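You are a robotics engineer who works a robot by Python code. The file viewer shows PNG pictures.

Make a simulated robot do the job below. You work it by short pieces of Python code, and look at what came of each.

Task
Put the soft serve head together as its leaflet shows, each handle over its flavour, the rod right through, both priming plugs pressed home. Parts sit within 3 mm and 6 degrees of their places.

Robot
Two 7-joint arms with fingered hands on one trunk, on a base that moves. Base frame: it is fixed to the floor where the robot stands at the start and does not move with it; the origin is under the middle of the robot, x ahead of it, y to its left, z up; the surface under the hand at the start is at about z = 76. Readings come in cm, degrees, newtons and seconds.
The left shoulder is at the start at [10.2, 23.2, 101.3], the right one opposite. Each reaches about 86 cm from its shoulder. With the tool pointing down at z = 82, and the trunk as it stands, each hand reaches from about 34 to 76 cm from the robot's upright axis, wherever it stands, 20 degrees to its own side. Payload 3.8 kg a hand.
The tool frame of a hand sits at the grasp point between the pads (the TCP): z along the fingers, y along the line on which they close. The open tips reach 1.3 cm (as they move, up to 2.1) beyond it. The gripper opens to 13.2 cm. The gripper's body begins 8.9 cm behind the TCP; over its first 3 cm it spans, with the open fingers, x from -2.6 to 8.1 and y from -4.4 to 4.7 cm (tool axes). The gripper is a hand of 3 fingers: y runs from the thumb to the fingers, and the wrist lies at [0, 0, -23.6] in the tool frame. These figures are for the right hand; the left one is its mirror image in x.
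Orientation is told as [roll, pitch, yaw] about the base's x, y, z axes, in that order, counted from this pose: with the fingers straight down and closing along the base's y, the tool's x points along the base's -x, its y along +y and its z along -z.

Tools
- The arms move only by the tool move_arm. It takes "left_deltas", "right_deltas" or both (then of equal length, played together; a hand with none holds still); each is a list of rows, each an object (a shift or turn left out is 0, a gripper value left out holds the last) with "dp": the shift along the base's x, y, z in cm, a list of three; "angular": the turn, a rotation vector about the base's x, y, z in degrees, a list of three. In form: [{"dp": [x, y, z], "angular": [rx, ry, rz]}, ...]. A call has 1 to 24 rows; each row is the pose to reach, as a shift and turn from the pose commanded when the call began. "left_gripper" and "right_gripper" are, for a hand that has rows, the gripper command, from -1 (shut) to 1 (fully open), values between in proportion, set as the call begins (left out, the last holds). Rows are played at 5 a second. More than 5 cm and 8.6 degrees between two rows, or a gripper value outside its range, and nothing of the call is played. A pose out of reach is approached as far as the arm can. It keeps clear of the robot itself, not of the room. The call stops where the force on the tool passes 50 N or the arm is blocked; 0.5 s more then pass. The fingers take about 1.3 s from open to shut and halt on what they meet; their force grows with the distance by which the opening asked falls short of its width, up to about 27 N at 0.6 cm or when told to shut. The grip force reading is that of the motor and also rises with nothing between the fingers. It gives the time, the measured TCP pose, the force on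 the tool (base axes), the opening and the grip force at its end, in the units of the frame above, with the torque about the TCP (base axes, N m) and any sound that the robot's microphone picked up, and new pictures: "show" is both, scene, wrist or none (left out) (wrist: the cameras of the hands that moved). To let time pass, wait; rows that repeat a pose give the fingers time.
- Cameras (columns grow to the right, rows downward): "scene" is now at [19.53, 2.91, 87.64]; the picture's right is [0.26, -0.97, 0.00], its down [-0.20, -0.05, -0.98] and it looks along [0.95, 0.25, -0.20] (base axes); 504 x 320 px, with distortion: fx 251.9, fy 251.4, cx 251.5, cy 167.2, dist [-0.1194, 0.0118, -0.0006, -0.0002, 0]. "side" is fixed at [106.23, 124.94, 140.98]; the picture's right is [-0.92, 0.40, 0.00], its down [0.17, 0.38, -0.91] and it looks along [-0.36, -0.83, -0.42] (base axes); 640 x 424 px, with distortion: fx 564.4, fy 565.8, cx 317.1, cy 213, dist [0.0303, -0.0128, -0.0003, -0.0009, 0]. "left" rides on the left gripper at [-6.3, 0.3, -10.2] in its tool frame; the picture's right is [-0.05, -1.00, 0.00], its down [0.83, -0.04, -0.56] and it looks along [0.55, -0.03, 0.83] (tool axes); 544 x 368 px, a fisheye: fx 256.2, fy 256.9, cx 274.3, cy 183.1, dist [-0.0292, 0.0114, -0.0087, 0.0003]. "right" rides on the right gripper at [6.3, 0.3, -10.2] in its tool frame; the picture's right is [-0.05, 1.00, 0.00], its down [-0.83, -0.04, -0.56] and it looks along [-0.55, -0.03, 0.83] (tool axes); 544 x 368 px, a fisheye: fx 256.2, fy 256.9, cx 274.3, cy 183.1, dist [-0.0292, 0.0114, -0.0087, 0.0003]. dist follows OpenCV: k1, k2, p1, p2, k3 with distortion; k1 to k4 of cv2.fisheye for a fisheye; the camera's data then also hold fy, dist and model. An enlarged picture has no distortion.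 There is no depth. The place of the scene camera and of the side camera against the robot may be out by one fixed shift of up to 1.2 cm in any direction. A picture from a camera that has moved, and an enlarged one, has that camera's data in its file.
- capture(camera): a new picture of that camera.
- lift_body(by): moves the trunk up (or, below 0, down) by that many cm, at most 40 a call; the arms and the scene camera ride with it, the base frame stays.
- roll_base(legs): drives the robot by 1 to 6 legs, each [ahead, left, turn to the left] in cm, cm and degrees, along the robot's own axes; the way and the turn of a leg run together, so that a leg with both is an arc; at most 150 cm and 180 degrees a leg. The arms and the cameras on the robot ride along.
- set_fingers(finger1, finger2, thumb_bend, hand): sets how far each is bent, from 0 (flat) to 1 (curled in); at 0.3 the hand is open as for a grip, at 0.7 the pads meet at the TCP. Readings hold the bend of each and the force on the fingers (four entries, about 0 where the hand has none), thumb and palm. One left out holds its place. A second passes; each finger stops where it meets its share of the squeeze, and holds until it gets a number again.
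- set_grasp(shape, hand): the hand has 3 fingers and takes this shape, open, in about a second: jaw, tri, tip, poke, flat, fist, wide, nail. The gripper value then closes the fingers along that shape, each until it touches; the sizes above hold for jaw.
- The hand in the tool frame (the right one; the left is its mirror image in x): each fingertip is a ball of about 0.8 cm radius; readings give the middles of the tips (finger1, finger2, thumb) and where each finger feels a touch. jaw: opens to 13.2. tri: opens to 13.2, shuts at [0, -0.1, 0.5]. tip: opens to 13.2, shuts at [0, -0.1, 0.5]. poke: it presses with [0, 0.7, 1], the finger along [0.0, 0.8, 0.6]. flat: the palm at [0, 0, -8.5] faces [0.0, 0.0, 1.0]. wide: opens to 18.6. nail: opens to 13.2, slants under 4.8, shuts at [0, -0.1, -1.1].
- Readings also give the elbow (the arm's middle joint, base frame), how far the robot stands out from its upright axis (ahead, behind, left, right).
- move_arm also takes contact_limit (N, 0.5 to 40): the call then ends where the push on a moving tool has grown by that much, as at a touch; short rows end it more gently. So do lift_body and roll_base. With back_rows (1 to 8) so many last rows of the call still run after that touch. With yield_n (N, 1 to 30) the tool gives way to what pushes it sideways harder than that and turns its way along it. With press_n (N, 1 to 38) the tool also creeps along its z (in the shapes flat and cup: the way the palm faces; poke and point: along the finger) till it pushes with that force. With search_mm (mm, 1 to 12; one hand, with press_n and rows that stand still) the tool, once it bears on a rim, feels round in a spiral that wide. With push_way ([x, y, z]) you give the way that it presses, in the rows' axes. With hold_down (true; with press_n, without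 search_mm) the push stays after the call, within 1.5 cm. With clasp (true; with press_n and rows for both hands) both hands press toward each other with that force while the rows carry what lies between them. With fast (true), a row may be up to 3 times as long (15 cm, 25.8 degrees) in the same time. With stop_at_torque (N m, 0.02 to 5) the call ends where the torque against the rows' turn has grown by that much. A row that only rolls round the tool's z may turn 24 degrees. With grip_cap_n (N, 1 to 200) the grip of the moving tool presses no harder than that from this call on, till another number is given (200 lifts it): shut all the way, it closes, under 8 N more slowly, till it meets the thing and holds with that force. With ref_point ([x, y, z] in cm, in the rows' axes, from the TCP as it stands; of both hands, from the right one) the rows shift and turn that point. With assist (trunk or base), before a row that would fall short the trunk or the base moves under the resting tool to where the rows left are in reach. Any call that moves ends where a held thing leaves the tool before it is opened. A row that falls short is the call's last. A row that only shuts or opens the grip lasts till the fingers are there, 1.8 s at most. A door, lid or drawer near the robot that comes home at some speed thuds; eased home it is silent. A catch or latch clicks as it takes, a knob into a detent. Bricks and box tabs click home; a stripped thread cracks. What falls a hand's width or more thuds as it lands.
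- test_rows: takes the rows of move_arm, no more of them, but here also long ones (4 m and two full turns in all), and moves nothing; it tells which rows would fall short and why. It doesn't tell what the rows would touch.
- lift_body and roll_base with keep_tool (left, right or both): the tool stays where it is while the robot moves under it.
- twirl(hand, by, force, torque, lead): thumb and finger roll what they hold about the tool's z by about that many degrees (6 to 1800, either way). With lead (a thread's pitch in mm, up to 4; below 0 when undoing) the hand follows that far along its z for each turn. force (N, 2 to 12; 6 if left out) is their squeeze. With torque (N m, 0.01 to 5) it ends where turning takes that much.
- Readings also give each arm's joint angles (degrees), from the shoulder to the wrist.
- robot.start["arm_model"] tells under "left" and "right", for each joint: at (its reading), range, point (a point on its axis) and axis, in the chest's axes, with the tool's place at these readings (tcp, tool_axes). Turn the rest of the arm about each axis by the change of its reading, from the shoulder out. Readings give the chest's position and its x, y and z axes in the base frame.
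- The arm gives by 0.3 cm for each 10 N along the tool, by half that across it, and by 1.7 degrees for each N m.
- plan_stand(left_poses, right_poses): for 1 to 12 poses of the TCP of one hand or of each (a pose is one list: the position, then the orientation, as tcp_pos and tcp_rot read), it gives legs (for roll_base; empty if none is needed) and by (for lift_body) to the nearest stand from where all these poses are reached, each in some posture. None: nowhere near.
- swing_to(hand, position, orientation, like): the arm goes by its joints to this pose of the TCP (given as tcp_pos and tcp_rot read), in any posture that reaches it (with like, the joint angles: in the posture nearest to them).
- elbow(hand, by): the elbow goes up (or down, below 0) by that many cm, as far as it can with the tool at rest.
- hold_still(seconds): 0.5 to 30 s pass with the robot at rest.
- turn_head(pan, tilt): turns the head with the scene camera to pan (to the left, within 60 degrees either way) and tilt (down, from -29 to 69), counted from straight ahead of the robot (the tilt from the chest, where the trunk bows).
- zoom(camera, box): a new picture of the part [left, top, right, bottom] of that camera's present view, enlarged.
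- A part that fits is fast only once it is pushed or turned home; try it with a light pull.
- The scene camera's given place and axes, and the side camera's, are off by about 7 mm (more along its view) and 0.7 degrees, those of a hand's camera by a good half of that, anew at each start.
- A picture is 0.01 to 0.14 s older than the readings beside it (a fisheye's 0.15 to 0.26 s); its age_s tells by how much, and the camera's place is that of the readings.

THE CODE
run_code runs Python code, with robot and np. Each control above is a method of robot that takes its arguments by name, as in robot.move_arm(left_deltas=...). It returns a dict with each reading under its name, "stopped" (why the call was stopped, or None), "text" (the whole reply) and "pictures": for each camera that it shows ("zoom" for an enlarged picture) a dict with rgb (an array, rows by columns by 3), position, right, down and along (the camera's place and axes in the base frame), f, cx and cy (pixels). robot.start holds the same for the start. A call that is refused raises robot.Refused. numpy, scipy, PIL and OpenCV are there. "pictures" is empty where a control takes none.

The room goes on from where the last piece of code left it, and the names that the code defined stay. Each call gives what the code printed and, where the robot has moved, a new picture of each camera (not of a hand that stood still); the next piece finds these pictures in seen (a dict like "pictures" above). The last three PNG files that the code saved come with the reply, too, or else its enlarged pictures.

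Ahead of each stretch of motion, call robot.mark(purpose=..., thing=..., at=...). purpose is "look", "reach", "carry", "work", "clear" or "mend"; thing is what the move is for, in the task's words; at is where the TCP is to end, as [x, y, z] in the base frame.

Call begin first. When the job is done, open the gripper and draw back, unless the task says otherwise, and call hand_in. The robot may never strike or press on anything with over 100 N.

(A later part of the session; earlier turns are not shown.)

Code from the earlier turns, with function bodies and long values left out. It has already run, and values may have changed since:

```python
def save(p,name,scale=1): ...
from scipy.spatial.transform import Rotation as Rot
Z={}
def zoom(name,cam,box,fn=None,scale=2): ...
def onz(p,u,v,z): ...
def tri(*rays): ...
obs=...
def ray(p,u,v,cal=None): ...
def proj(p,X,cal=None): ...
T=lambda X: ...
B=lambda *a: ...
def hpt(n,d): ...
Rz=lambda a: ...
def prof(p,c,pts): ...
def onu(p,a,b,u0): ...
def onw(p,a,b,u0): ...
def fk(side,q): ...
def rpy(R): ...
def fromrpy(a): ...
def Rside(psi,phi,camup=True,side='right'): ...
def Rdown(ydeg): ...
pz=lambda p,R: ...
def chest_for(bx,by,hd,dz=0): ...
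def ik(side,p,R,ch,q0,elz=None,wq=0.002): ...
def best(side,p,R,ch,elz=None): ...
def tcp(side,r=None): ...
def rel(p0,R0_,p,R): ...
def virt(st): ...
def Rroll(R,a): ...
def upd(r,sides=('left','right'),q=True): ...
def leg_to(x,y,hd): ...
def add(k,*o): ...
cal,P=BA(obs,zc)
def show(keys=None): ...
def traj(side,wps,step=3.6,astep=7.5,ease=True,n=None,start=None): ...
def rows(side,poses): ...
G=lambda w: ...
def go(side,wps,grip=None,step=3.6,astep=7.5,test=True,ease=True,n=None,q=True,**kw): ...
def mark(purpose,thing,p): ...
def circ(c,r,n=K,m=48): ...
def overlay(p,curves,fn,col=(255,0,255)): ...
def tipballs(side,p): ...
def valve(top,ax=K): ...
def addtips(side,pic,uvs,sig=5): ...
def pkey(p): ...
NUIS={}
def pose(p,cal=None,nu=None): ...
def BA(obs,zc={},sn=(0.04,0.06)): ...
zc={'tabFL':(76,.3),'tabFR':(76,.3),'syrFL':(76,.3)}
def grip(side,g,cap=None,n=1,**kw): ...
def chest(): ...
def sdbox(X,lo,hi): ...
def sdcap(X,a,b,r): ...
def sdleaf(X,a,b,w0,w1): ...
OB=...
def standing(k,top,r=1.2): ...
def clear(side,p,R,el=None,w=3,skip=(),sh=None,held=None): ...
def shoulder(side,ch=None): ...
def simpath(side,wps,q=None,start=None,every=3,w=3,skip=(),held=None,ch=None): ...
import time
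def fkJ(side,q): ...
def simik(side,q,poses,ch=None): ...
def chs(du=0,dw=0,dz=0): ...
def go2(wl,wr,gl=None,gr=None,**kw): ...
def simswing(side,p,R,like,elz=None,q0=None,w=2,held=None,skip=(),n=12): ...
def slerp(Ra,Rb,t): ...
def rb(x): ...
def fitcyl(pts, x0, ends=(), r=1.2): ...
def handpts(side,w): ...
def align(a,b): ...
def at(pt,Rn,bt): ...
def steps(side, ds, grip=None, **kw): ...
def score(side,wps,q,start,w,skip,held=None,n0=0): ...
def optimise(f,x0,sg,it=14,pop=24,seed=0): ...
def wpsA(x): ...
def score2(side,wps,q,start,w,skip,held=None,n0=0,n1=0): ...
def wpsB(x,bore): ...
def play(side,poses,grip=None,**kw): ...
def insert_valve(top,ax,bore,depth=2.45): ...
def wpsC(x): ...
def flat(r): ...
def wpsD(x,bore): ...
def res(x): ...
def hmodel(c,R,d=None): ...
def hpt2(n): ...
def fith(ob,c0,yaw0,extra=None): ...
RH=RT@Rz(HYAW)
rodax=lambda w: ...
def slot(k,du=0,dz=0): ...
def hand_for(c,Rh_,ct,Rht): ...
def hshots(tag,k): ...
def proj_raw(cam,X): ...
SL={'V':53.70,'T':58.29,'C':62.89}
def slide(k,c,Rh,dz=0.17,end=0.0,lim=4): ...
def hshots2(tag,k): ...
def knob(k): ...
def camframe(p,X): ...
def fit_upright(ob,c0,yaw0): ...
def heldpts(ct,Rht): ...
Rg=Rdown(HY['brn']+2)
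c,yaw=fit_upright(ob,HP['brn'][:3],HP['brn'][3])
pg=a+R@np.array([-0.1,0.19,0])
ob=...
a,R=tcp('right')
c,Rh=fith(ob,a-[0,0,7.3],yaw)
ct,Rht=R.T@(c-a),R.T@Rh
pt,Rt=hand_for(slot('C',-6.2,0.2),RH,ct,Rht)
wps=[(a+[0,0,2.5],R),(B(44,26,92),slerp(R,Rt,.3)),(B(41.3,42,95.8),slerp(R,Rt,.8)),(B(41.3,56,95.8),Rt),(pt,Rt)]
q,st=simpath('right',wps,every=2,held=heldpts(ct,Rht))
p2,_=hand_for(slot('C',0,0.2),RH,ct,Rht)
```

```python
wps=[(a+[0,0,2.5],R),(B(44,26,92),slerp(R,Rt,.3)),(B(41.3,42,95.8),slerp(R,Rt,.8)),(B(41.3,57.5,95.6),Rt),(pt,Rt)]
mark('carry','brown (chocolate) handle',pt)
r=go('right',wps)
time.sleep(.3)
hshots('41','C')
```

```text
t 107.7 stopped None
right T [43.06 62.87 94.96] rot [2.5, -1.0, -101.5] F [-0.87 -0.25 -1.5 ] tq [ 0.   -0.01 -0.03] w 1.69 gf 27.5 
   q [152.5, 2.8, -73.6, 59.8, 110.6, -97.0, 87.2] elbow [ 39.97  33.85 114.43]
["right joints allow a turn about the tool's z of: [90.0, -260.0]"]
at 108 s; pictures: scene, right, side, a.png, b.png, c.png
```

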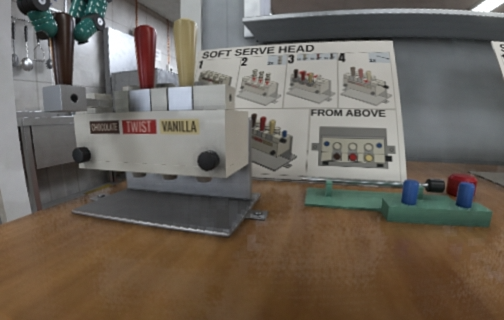

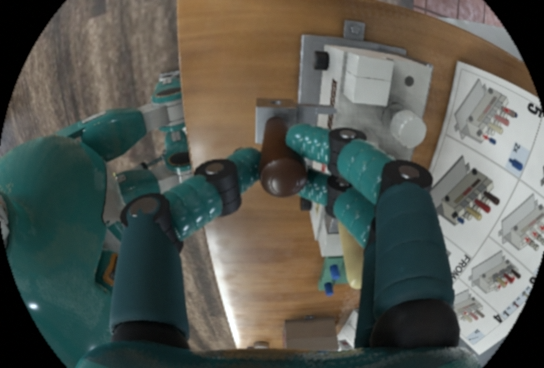

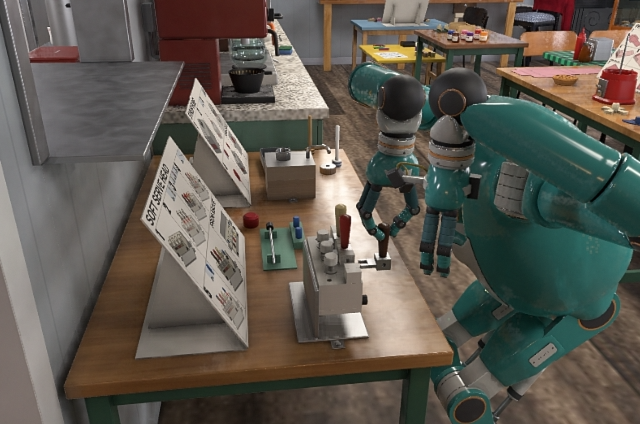

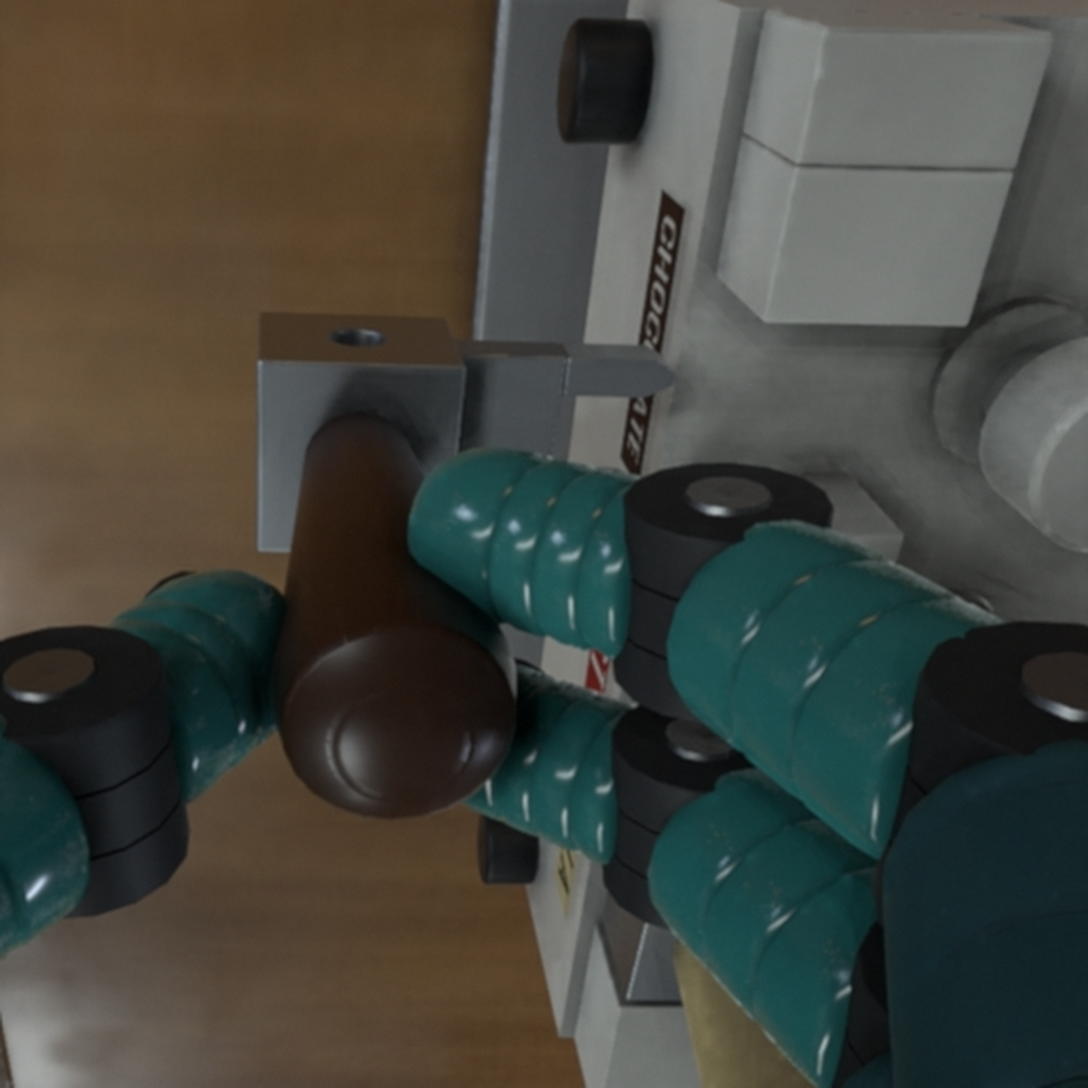

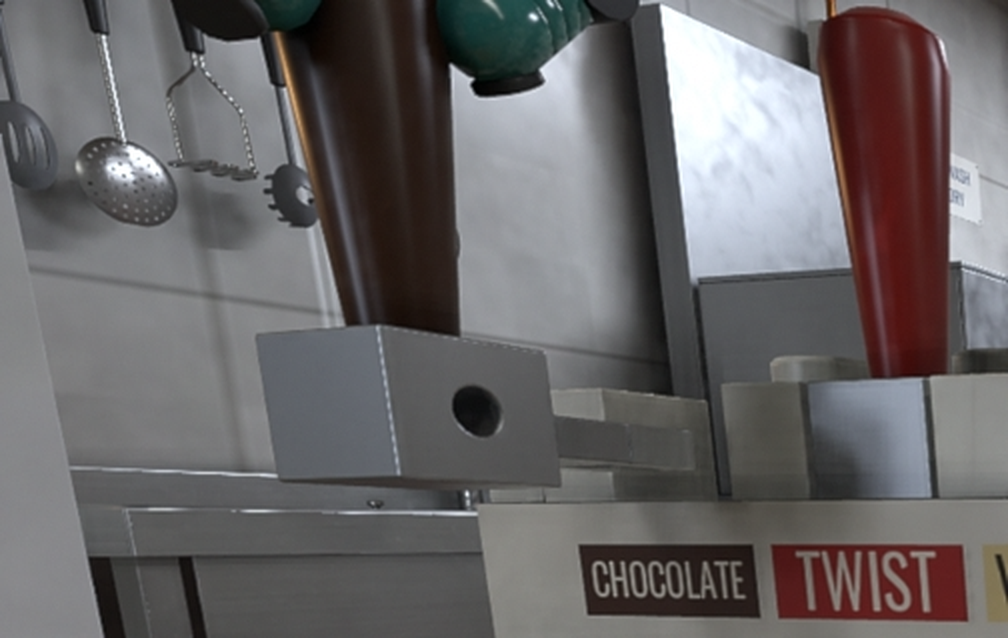

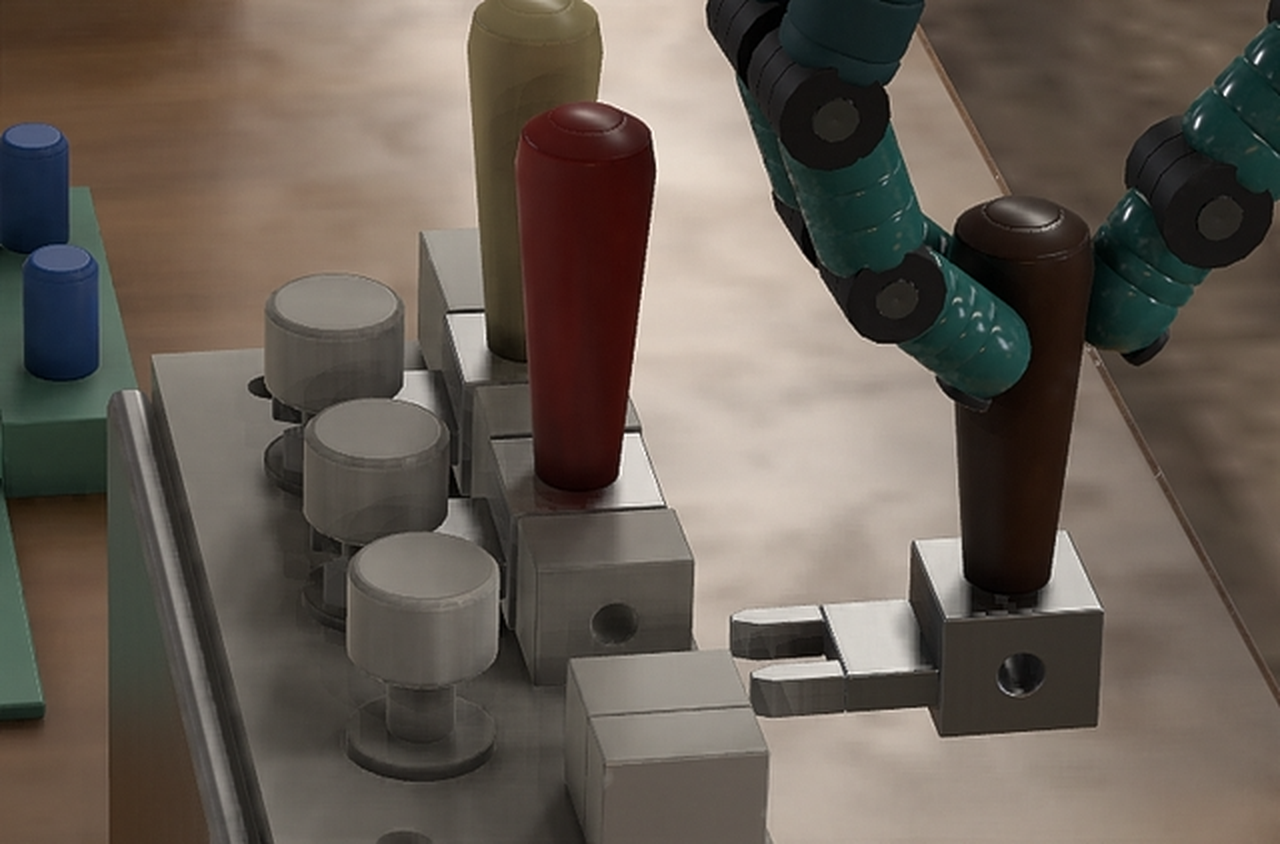

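```python
for k,u,v in [('lug4TRF',766,322),('lug4TRR',968,325),('lug4TLF',824,29),('lug4TLR',1050,33)]: add(k,('r41',u,v))
for k,u,v in [('lug4TRF',730,650),('lug4TRR',568,658),('lug4TLF',768,751),('lug3TLF',693,560),('lug3TLR',538,568)]: add(k,('sd41',u,v))
add('lug3TLF',('sc41',722,383));add('lug3TRF',('sc41',804,381));add('lug2TLF',('sc41',929,376))
BA(obs,zc)
ob=[('r41',)+t for t in [('rtl',259,361),('ftl',465,366),('rtr',258,551),('rbl',261,314),('holel',357,338),('rootl',569,358),('tipl',675,377),('top',403,742)]]+\
   [('sd41',)+t for t in [('ftr',912,542),('rtr',1067,532),('rtl',1103,610),('ftl',944,618),('fbl',940,736),('rbl',1097,725),('holel',1021,675),('rootr',821,606),('rootl',845,676),('top',1024,211)]]+\
   [('sc41',)+t for t in [('rtl',257,335),('rtr',379,325),('ftr',545,351),('rbl',279,480),('rbr',400,474),('holer',477,411),('fbr',559,486)]]
a,R=tcp('right')
c,Rh=fith(ob,a-[0,0,7.2],-16)
print(T(slot('C')), (c-slot('C'))@RH, R.T@(c-a))
for k in sorted(P):
    if 'lug3' in k or 'lug4' in k: print(k,T(P[k]))
```

```text
{'scene': array([0.26, 0.92, 0.46, 0.46, 0.3 , 0.18]), 'side': array([ 0.42,  0.66, -0.19, -0.46,  0.38, -0.16]), 'left': array([ 0.02, -0.46,  0.07,  0.11,  0.09,  0.  ]), 'right': array([ 0.19,  0.32, -0.05, -0.2 , -0.68, -0.1 ])} rms 0.53
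res [0.1 0.2 0.2 0.3 0.1 0.1 0.1 0.2 0.2 0.2 0.2 0.4 0.1 0.1 0.2 0.1 0.3 0.9 0.3 0.1 0.1 0.  0.3 0.1 0.3] mm; cam shifts {'r41': [-0.08, -0.17, 0.05], 'sc41': [-0.0, 0.03, 0.0], 'sd41': [0.06, 0.04, -0.06]}
handle at [43.24 62.74 87.77] rot(u,w,z) [-0.43  1.12 -1.68]
[49.47 62.89 87.63] [-6.22 -0.19  0.14] [-0.01 -0.14  7.19]
lug3TLF [48.2  61.51 89.79]
lug3TLR [50.77 61.49 89.77]
lug3TRF [48.22 59.74 89.78]
lug3TRR [50.77 59.72 89.8 ]
lug4TLF [48.23 67.54 89.76]
lug4TLR [50.78 67.54 89.74]
lug4TRF [48.25 64.38 89.78]
lug4TRR [50.79 64.36 89.78]
at 108 s; pictures: none, as the robot has not moved
```

```python
def oz(n,u,v,z): 
    o,d=ray(Z[n],u,v);return T(o+d*(z-o[2])/d[2]).round(2)
for nm,u,v,z in [('lug4TRF',766,322,89.78),('lug4TRR',968,325,89.78),('lug4TLF',824,29,89.78),('lug4TLR',1050,33,89.78),('rtl',259,361,89.92),('ftl',465,366,89.88),('rtr',258,551,89.92),('tipl',675,377,88.85)]: print(nm,oz('r41',u,v,z))
for nm,u,v,z in [('lug4TRF',730,650,89.78),('lug4TRR',568,658,89.78),('lug3TLF',693,560,89.78),('lug3TLR',538,568,89.78),('ftr',912,542,89.9),('rtr',1067,532,89.94),('rtl',1103,610,89.92),('ftl',944,618,89.88)]: print(nm,oz('sd41',u,v,z))
print(NUIS.keys().__len__(), {k:v.round(2) for k,v in list(NUIS.items())[-4:]})
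```

```text
lug4TRF [48.25 64.37 89.78]
lug4TRR [50.81 64.36 89.78]
lug4TLF [48.23 67.55 89.78]
lug4TLR [50.76 67.55 89.78]
rtl [41.96 63.88 89.92]
ftl [44.53 63.83 89.88]
rtr [41.89 61.3  89.92]
tipl [47.51 63.37 88.85]
lug4TRF [48.22 64.43 89.78]
lug4TRR [50.8  64.35 89.78]
lug3TLF [48.22 61.53 89.78]
lug3TLR [50.76 61.46 89.78]
ftr [44.63 61.62 89.9 ]
rtr [42.07 61.69 89.94]
rtl [42.13 64.21 89.92]
ftl [44.68 64.06 89.88]
32 {('scene', np.float64(36.56), np.float64(32.72), np.float64(87.79), np.float64(0.979), np.float64(-0.019), np.float64(-0.204)): array([ 0.  ,  0.01,  0.01, -0.01,  0.  ,  0.  ]), ('scene', np.float64(36.56), np.float64(32.73), np.float64(87.77), np.float64(0.979), np.float64(-0.019), np.float64(-0.204)): array([-0.  ,  0.  , -0.01, -0.  ,  0.  , -0.  ]), ('scene', np.float64(36.57), np.float64(32.72), np.float64(87.85), np.float64(0.979), np.float64(-0.019), np.float64(-0.204)): array([-0.01, -0.  , -0.  ,  0.  , -0.  , -0.01]), ('scene', np.float64(36.57), np.float64(32.73), np.float64(87.9), np.float64(0.979), np.float64(-0.019), np.float64(-0.204)): array([-0.01,  0.01, -0.01, -0.  , -0.02, -0.01])}
at 108 s; pictures: none, as the robot has not moved
```

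```python
SL['C']=62.93
c2=c+B(-0.04,-0.1,0)
r=slide('C',c2,Rh,dz=0.2,end=-3.0)
hshots2('42','C')
```

```text
t 109.7 stopped None
right T [46.18 63.2  95.16] rot [3.4, -0.4, -100.3] F [ 0.29 -0.65 -0.7 ] tq [-0.03 -0.01  0.01] w 1.69 gf 27.1 
   q [151.7, 2.1, -73.9, 54.2, 108.3, -97.3, 80.8] elbow [ 40.3   34.06 113.9 ]
[[1.19, 1.44, 0.41], [-1.24, 1.43, 0.44], [-0.01, -1.26, 0.16]] [11.7, 13.9, 0.1, 0.0, 22.1, 0.0]
[]
at 110 s; pictures: scene, right, side, a.png, b.png, c.png
```

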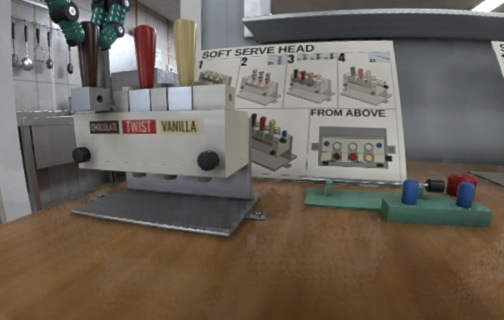

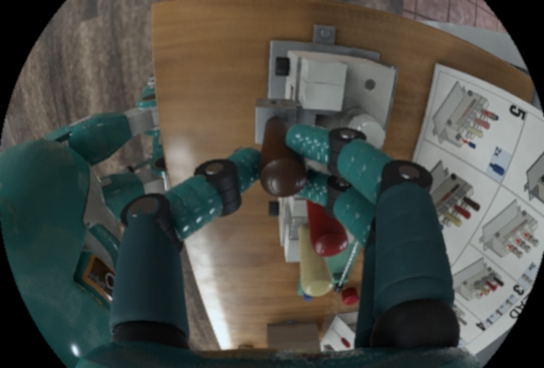

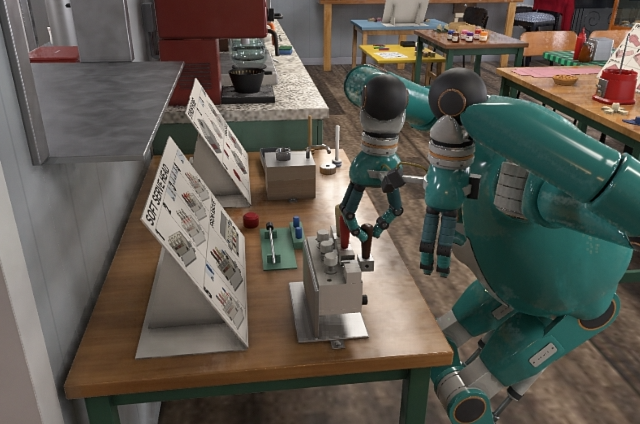

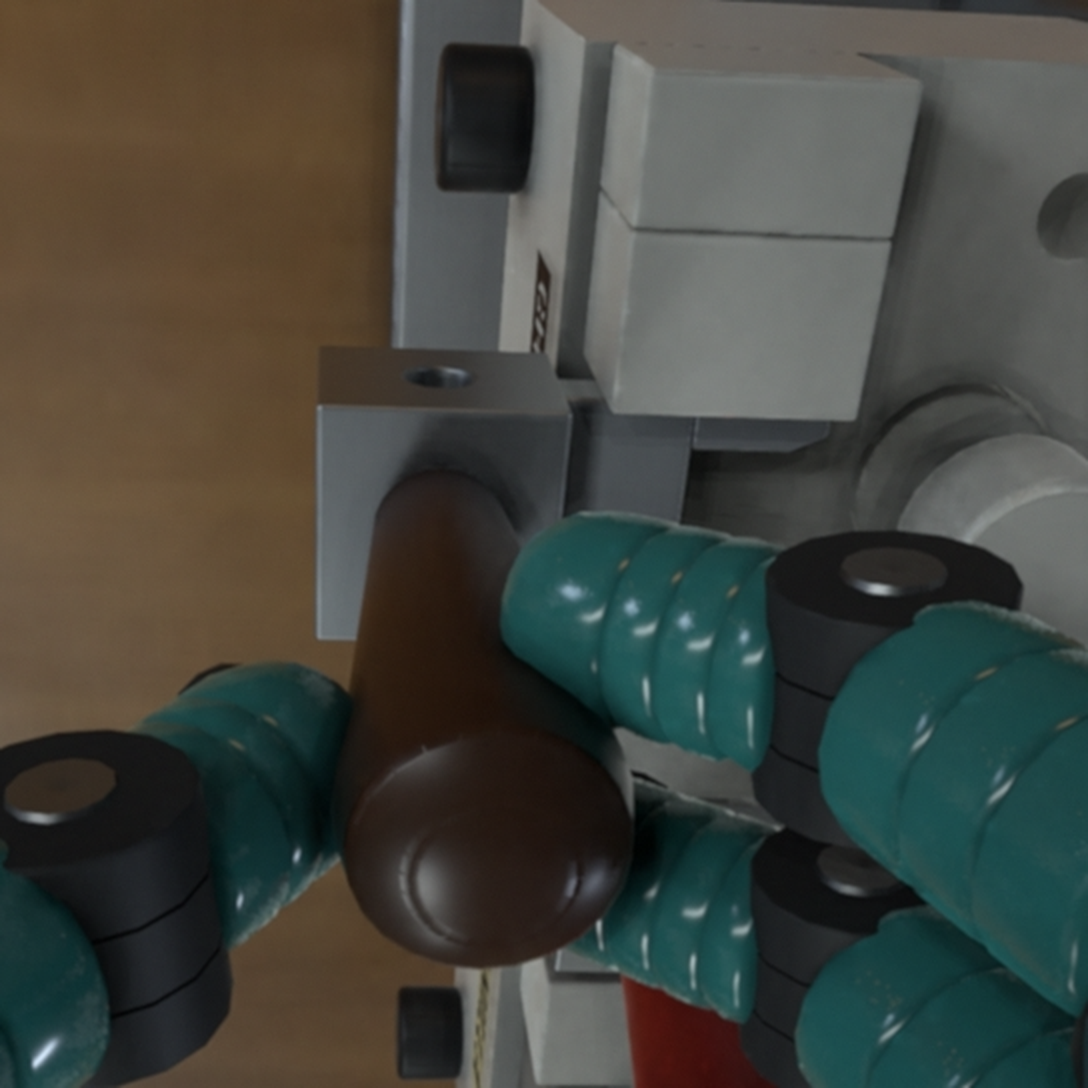

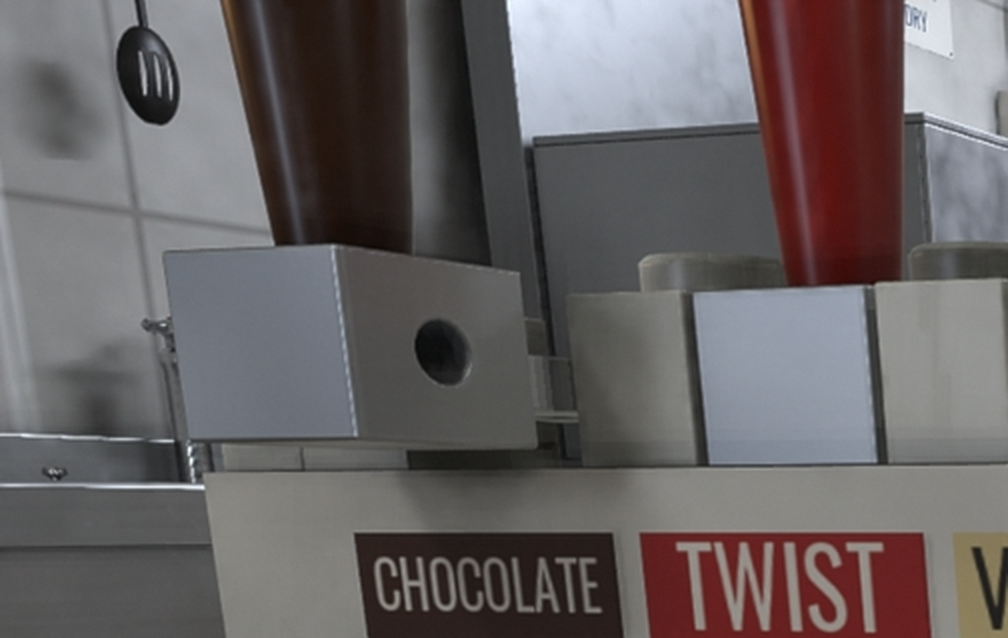

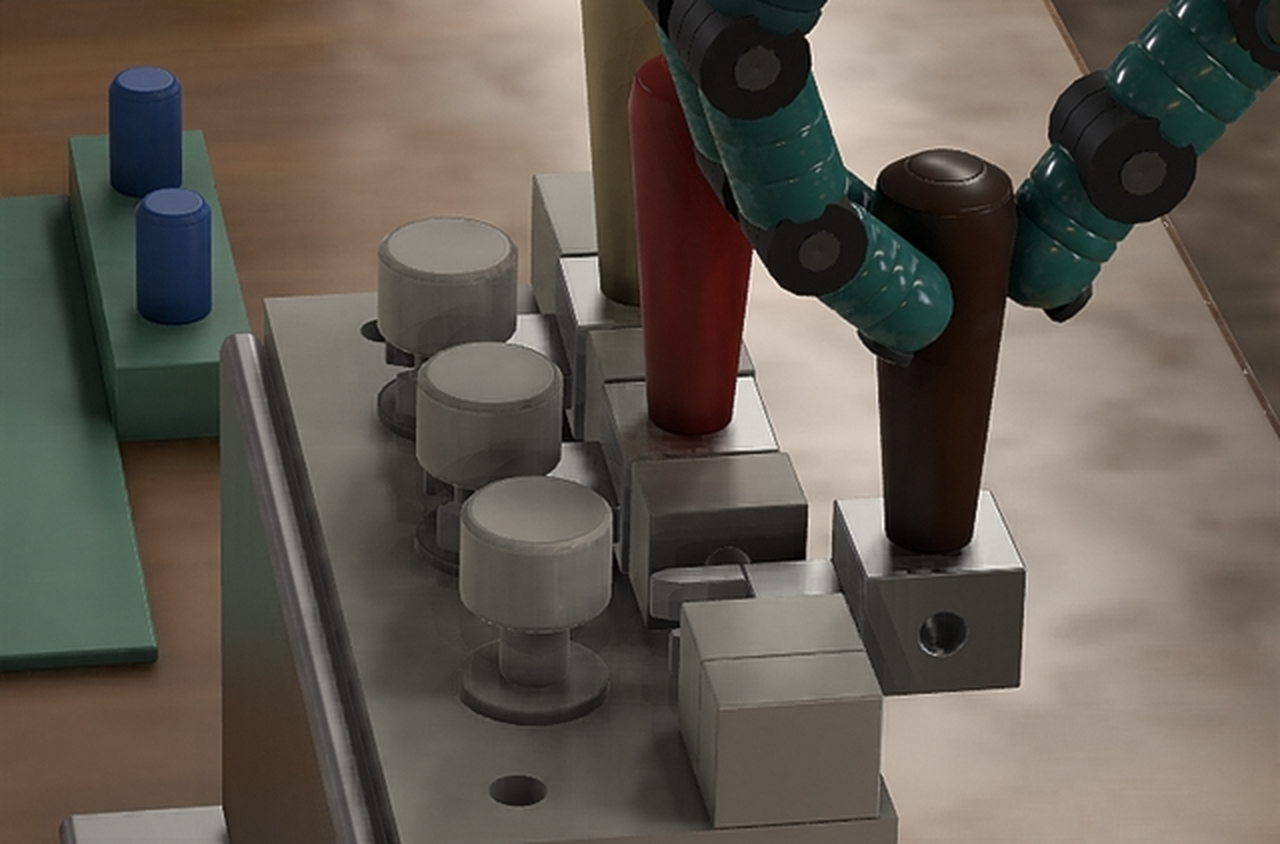

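```python
for k,u,v in [('lug4TRF',613,413),('lug4TRR',857,420),('lug4TLF',653,68),('lug4TLR',921,81)]: add(k,('r42',u,v))
for k,u,v in [('lug4TRF',843,593),('lug4TRR',681,602),('lug4TLF',881,695),('lug3TLF',807,503),('lug3TLR',651,512)]: add(k,('sd42',u,v))
add('lug3TLF',('sc42',567,295));add('lug3TRF',('sc42',684,292));add('lug2TLF',('sc42',874,283))
BA(obs,zc)
ob=[('r42',)+t for t in [('rtl',318,406),('ftl',570,414),('rtr',318,638),('rbl',320,347),('holel',439,377),('top',497,881)]]+\
   [('sd42',)+t for t in [('ftr',834,501),('rtr',990,491),('rtl',1025,569),('ftl',866,577),('rbl',1019,686),('holel',943,634),('top',946,164)]]+\
   [('sc42',)+t for t in [('rtl',163,252),('rtr',331,244),('ftr',519,272),('rbl',190,441),('rbr',356,437),('holer',443,351),('fbr',537,449)]]
a,R=tcp('right')
c,Rh=fith(ob,a-[0,0,7.2],-16)
print(T(slot('C')), (c-slot('C'))@RH, R.T@(c-a))
for nm,u,v,z in [('lug4TRF',613,413,89.78),('lug4TRR',857,420,89.78),('rtl',318,406,c[2]+2.14),('ftl',570,414,c[2]+2.14),('rtr',318,638,c[2]+2.14)]: print(nm,oz('r42',u,v,z))
```

```text
{'scene': array([0.25, 0.92, 0.48, 0.47, 0.33, 0.2 ]), 'side': array([ 0.36,  0.6 , -0.1 , -0.48,  0.4 , -0.15]), 'left': array([ 0.03, -0.46,  0.07,  0.11,  0.07,  0.02]), 'right': array([ 0.17,  0.32, -0.05, -0.2 , -0.66, -0.1 ])} rms 0.53
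res [0.2 0.1 0.1 0.1 0.1 0.3 0.2 0.  0.2 0.2 0.1 0.2 0.7 0.1 0.3 0.1 0.3 0.2 0.3 0.3] mm; cam shifts {'r42': [-0.05, 0.01, 0.01], 'sc42': [0.01, -0.03, -0.0], 'sd42': [0.05, 0.02, -0.01]}
handle at [46.53 63.15 87.91] rot(u,w,z) [ 0.56  0.21 -0.6 ]
[49.47 62.93 87.63] [-2.94  0.2   0.28] [-0.04 -0.08  7.26]
lug4TRF [48.25 64.33 89.78]
lug4TRR [50.83 64.32 89.78]
rtl [45.22 64.42 90.05]
ftl [47.77 64.4  90.05]
rtr [45.21 61.88 90.05]
at 110 s; pictures: none, as the robot has not moved
```

```python
a,R=tcp('right');ct,Rht=R.T@(c-a),R.T@Rh
ps=[hand_for(slot('C',d,0.17)+B(0,-0.02,0),RH,ct,Rht) for d in [-2.85,-2.6,-2.2,-1.7,-1.2,-0.75,-0.4,-0.17]]
mark('work','brown handle into its slot, fork round the valve',ps[-1][0])
r=play('right',ps,contact_limit=4);time.sleep(.3)
hshots2('43','C')
```

```text
t 111.7 stopped None
right T [48.95 63.11 95.06] rot [4.1, -0.7, -100.3] F [-0.12  0.07 -0.9 ] tq [-0.01  0.02 -0.02] w 1.69 gf 26.5 
   q [151.2, 0.6, -74.6, 47.6, 106.5, -98.2, 75.3] elbow [ 40.01  34.74 113.22]
[[1.19, 1.44, 0.41], [-1.23, 1.43, 0.34], [0.0, -1.25, 0.31]] [11.7, 14.8, 0.0, 0.0, 22.5, 0.0]
[]
at 112 s; pictures: scene, right, side, a.png, b.png, c.png
```

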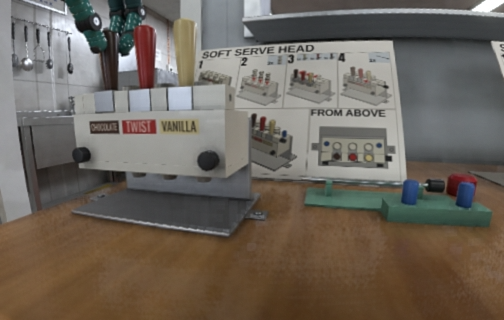

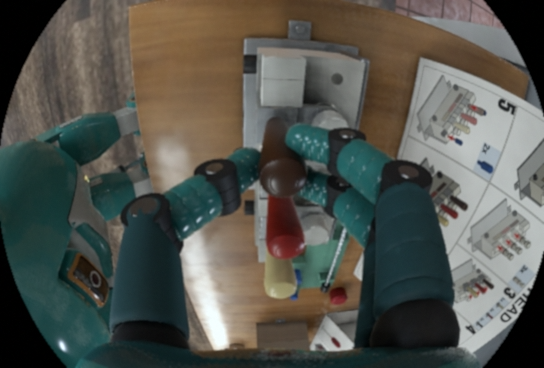

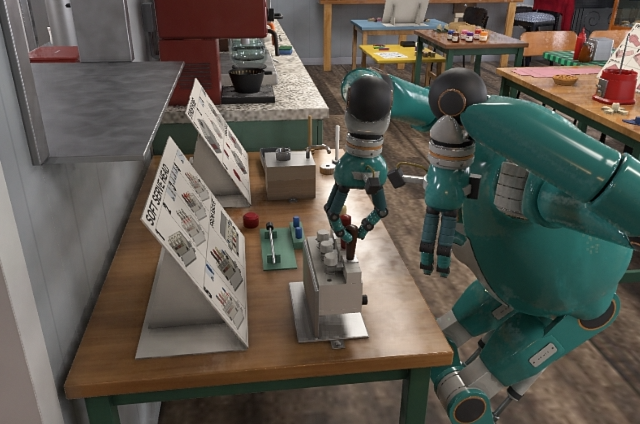

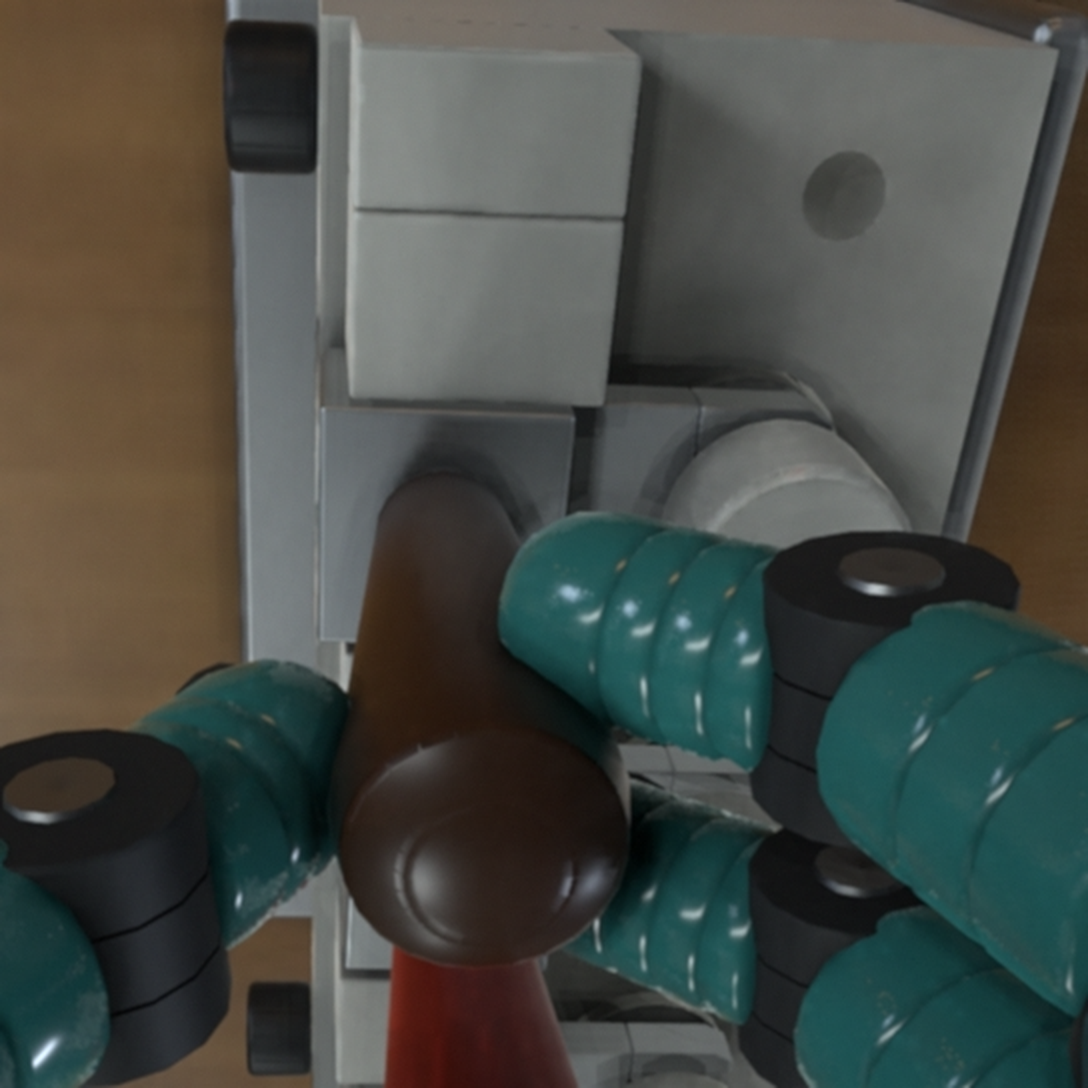

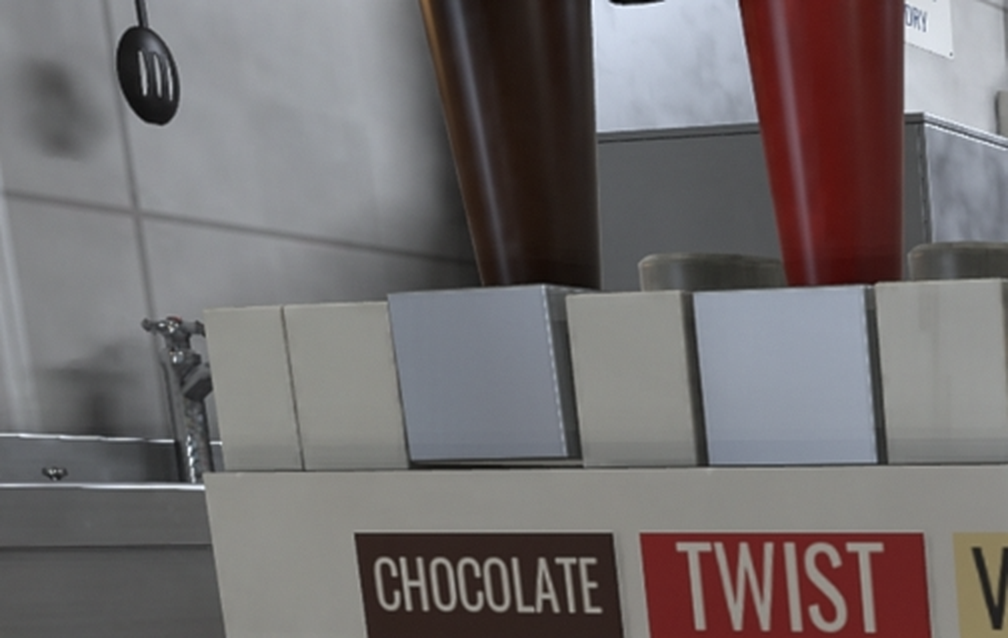

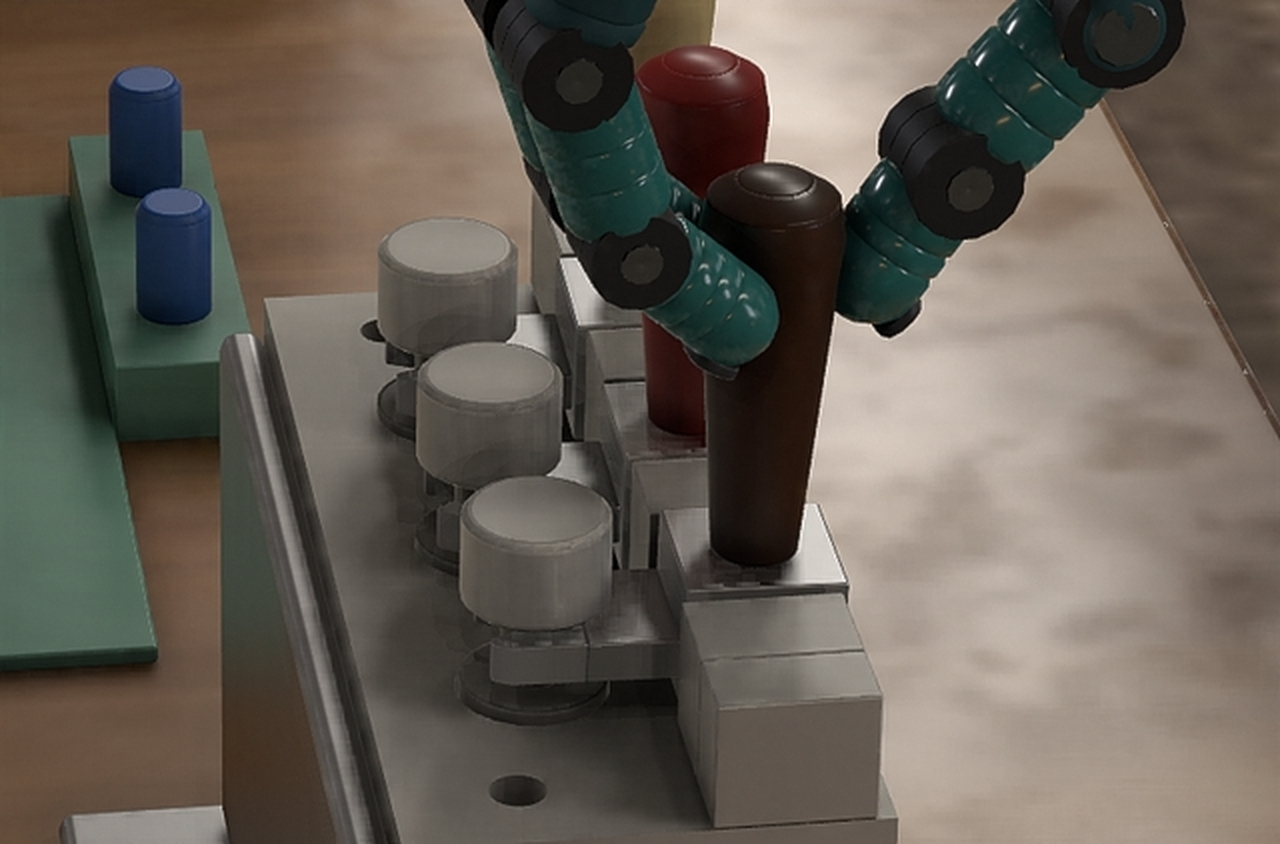

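```python
a,R=tcp('right')
mark('work','brown handle home in its slot',a+B(.2,0,-.14))
r=steps('right',[(0.12,0,-.03),(0.2,-0.02,-.14)],contact_limit=4)
time.sleep(.3)
hshots2('44','C')
```

```text
t 112.4 stopped None
right T [49.2  62.98 94.77] rot [4.1, -0.7, -100.3] F [-0.99 -0.18 -0.3 ] tq [-0.01  0.02 -0.01] w 1.69 gf 26.9 
   q [151.0, 0.7, -74.7, 47.8, 106.4, -98.2, 75.3] elbow [ 40.05  34.47 112.96]
[[1.19, 1.44, 0.41], [-1.23, 1.43, 0.34], [0.0, -1.25, 0.31]] [11.7, 14.9, 0.0, 0.0, 22.6, 0.0]
[]
at 112 s; pictures: scene, side, a.png, b.png, c.png
```

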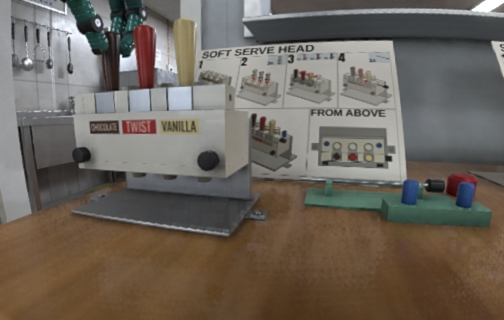

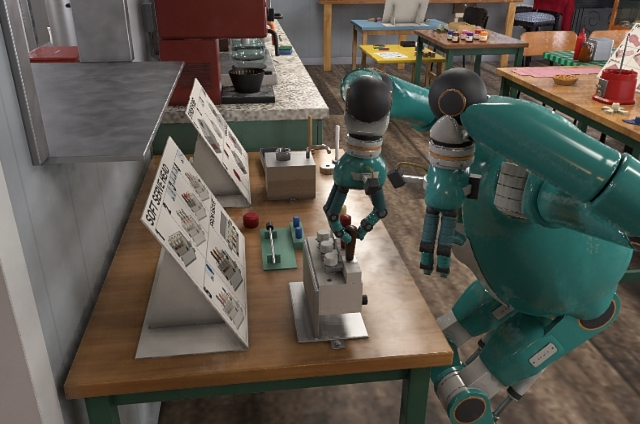

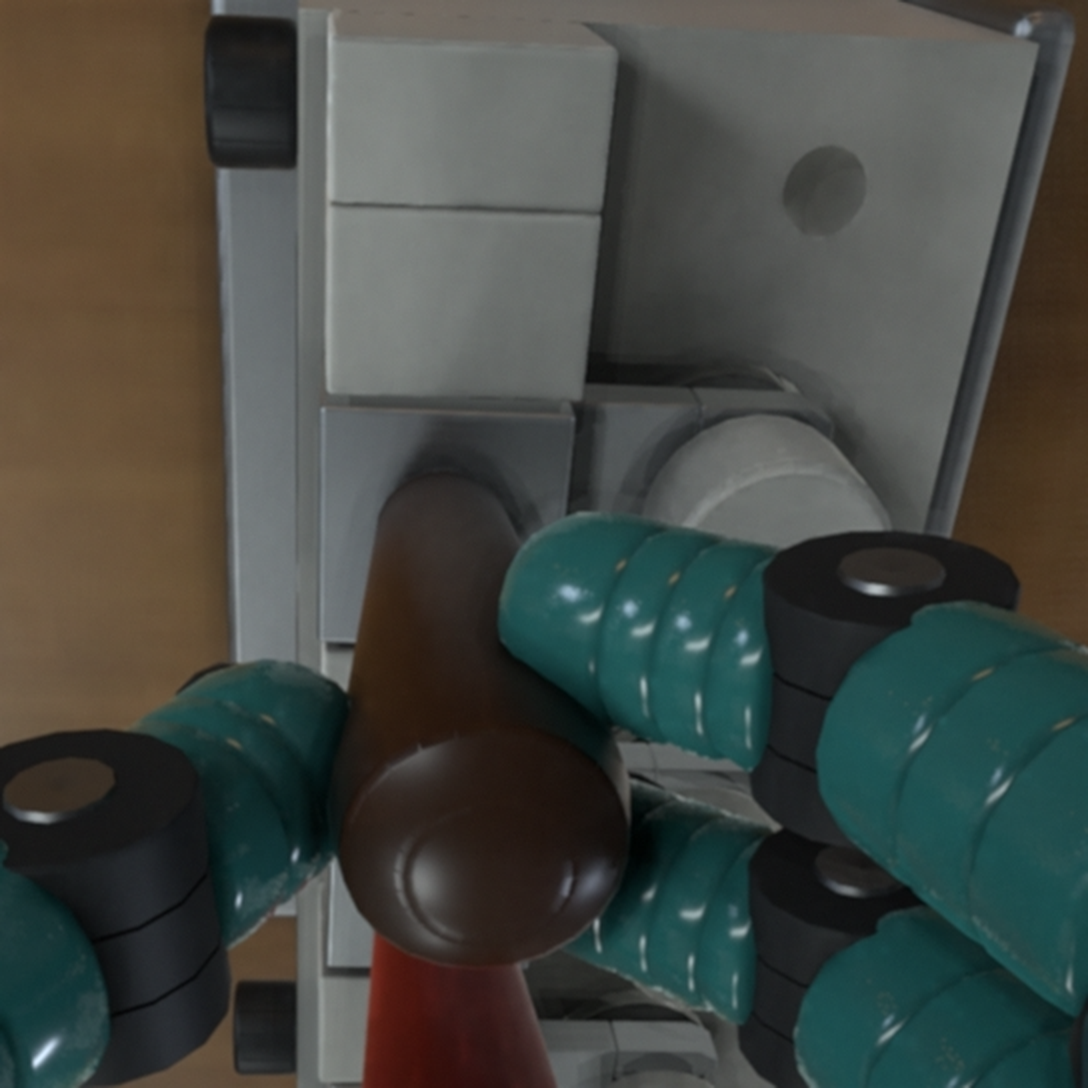

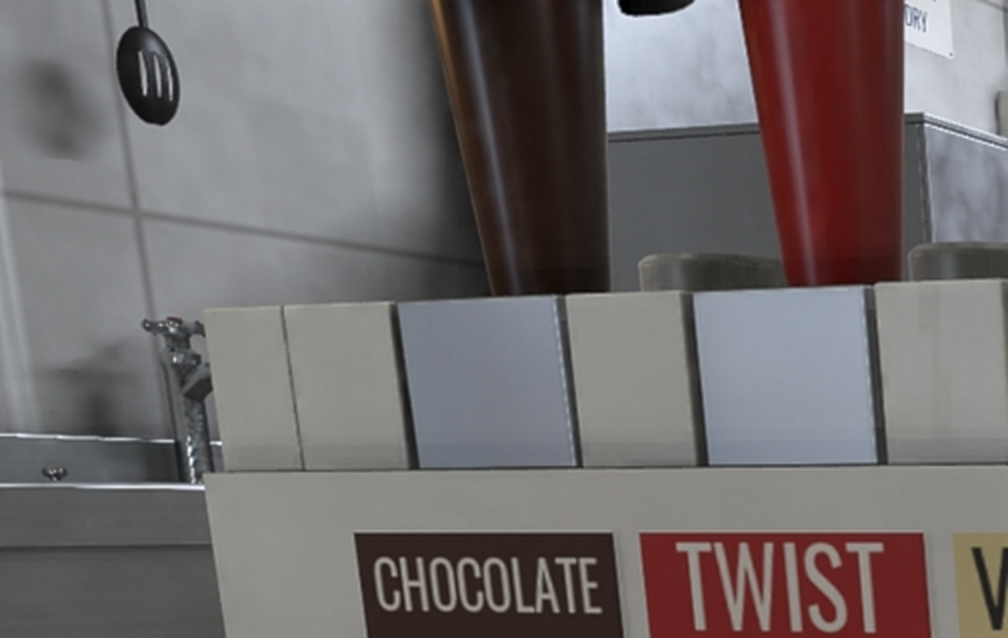

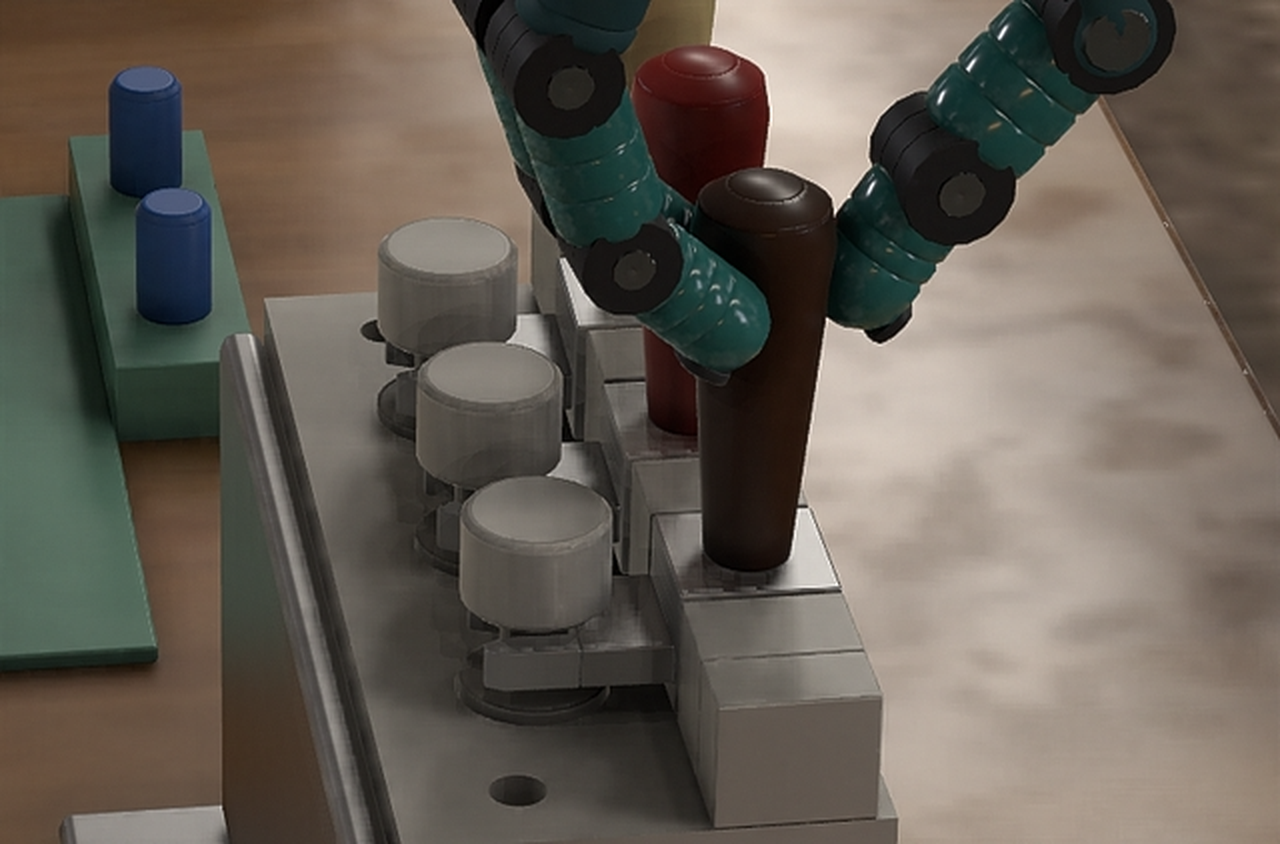

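```python
a,R=tcp('right')
mark('clear','brown (chocolate) handle',a)
r=grip('right',G(4.4))
time.sleep(.3)
zoom('r45','right',[210,70,370,200],'a.png')
zoom('sd45','side',[255,215,305,275],'b.png')
zoom('sc45','scene',[300,160,500,240],'c.png')
```

```text
t 113.7 stopped None
right T [49.06 63.02 94.66] rot [4.1, -0.7, -100.3] F [-0.4  0.3  0. ] tq [ 0.01 -0.01 -0.02] w 4.31 gf 0.1 
   q [150.8, 0.8, -74.7, 48.0, 106.3, -98.1, 75.4] elbow [ 40.05  34.47 112.96]
[[1.11, 2.99, 0.54], [-1.2, 2.93, 0.55], [0.03, -3.15, 0.43]] [0.1, 0.0, 0.0, 0.1, 0.0, 0.0]
["right joints allow a turn about the tool's z of: [100.0, -240.0]"]
at 114 s; pictures: scene, right, side, a.png, b.png, c.png
```

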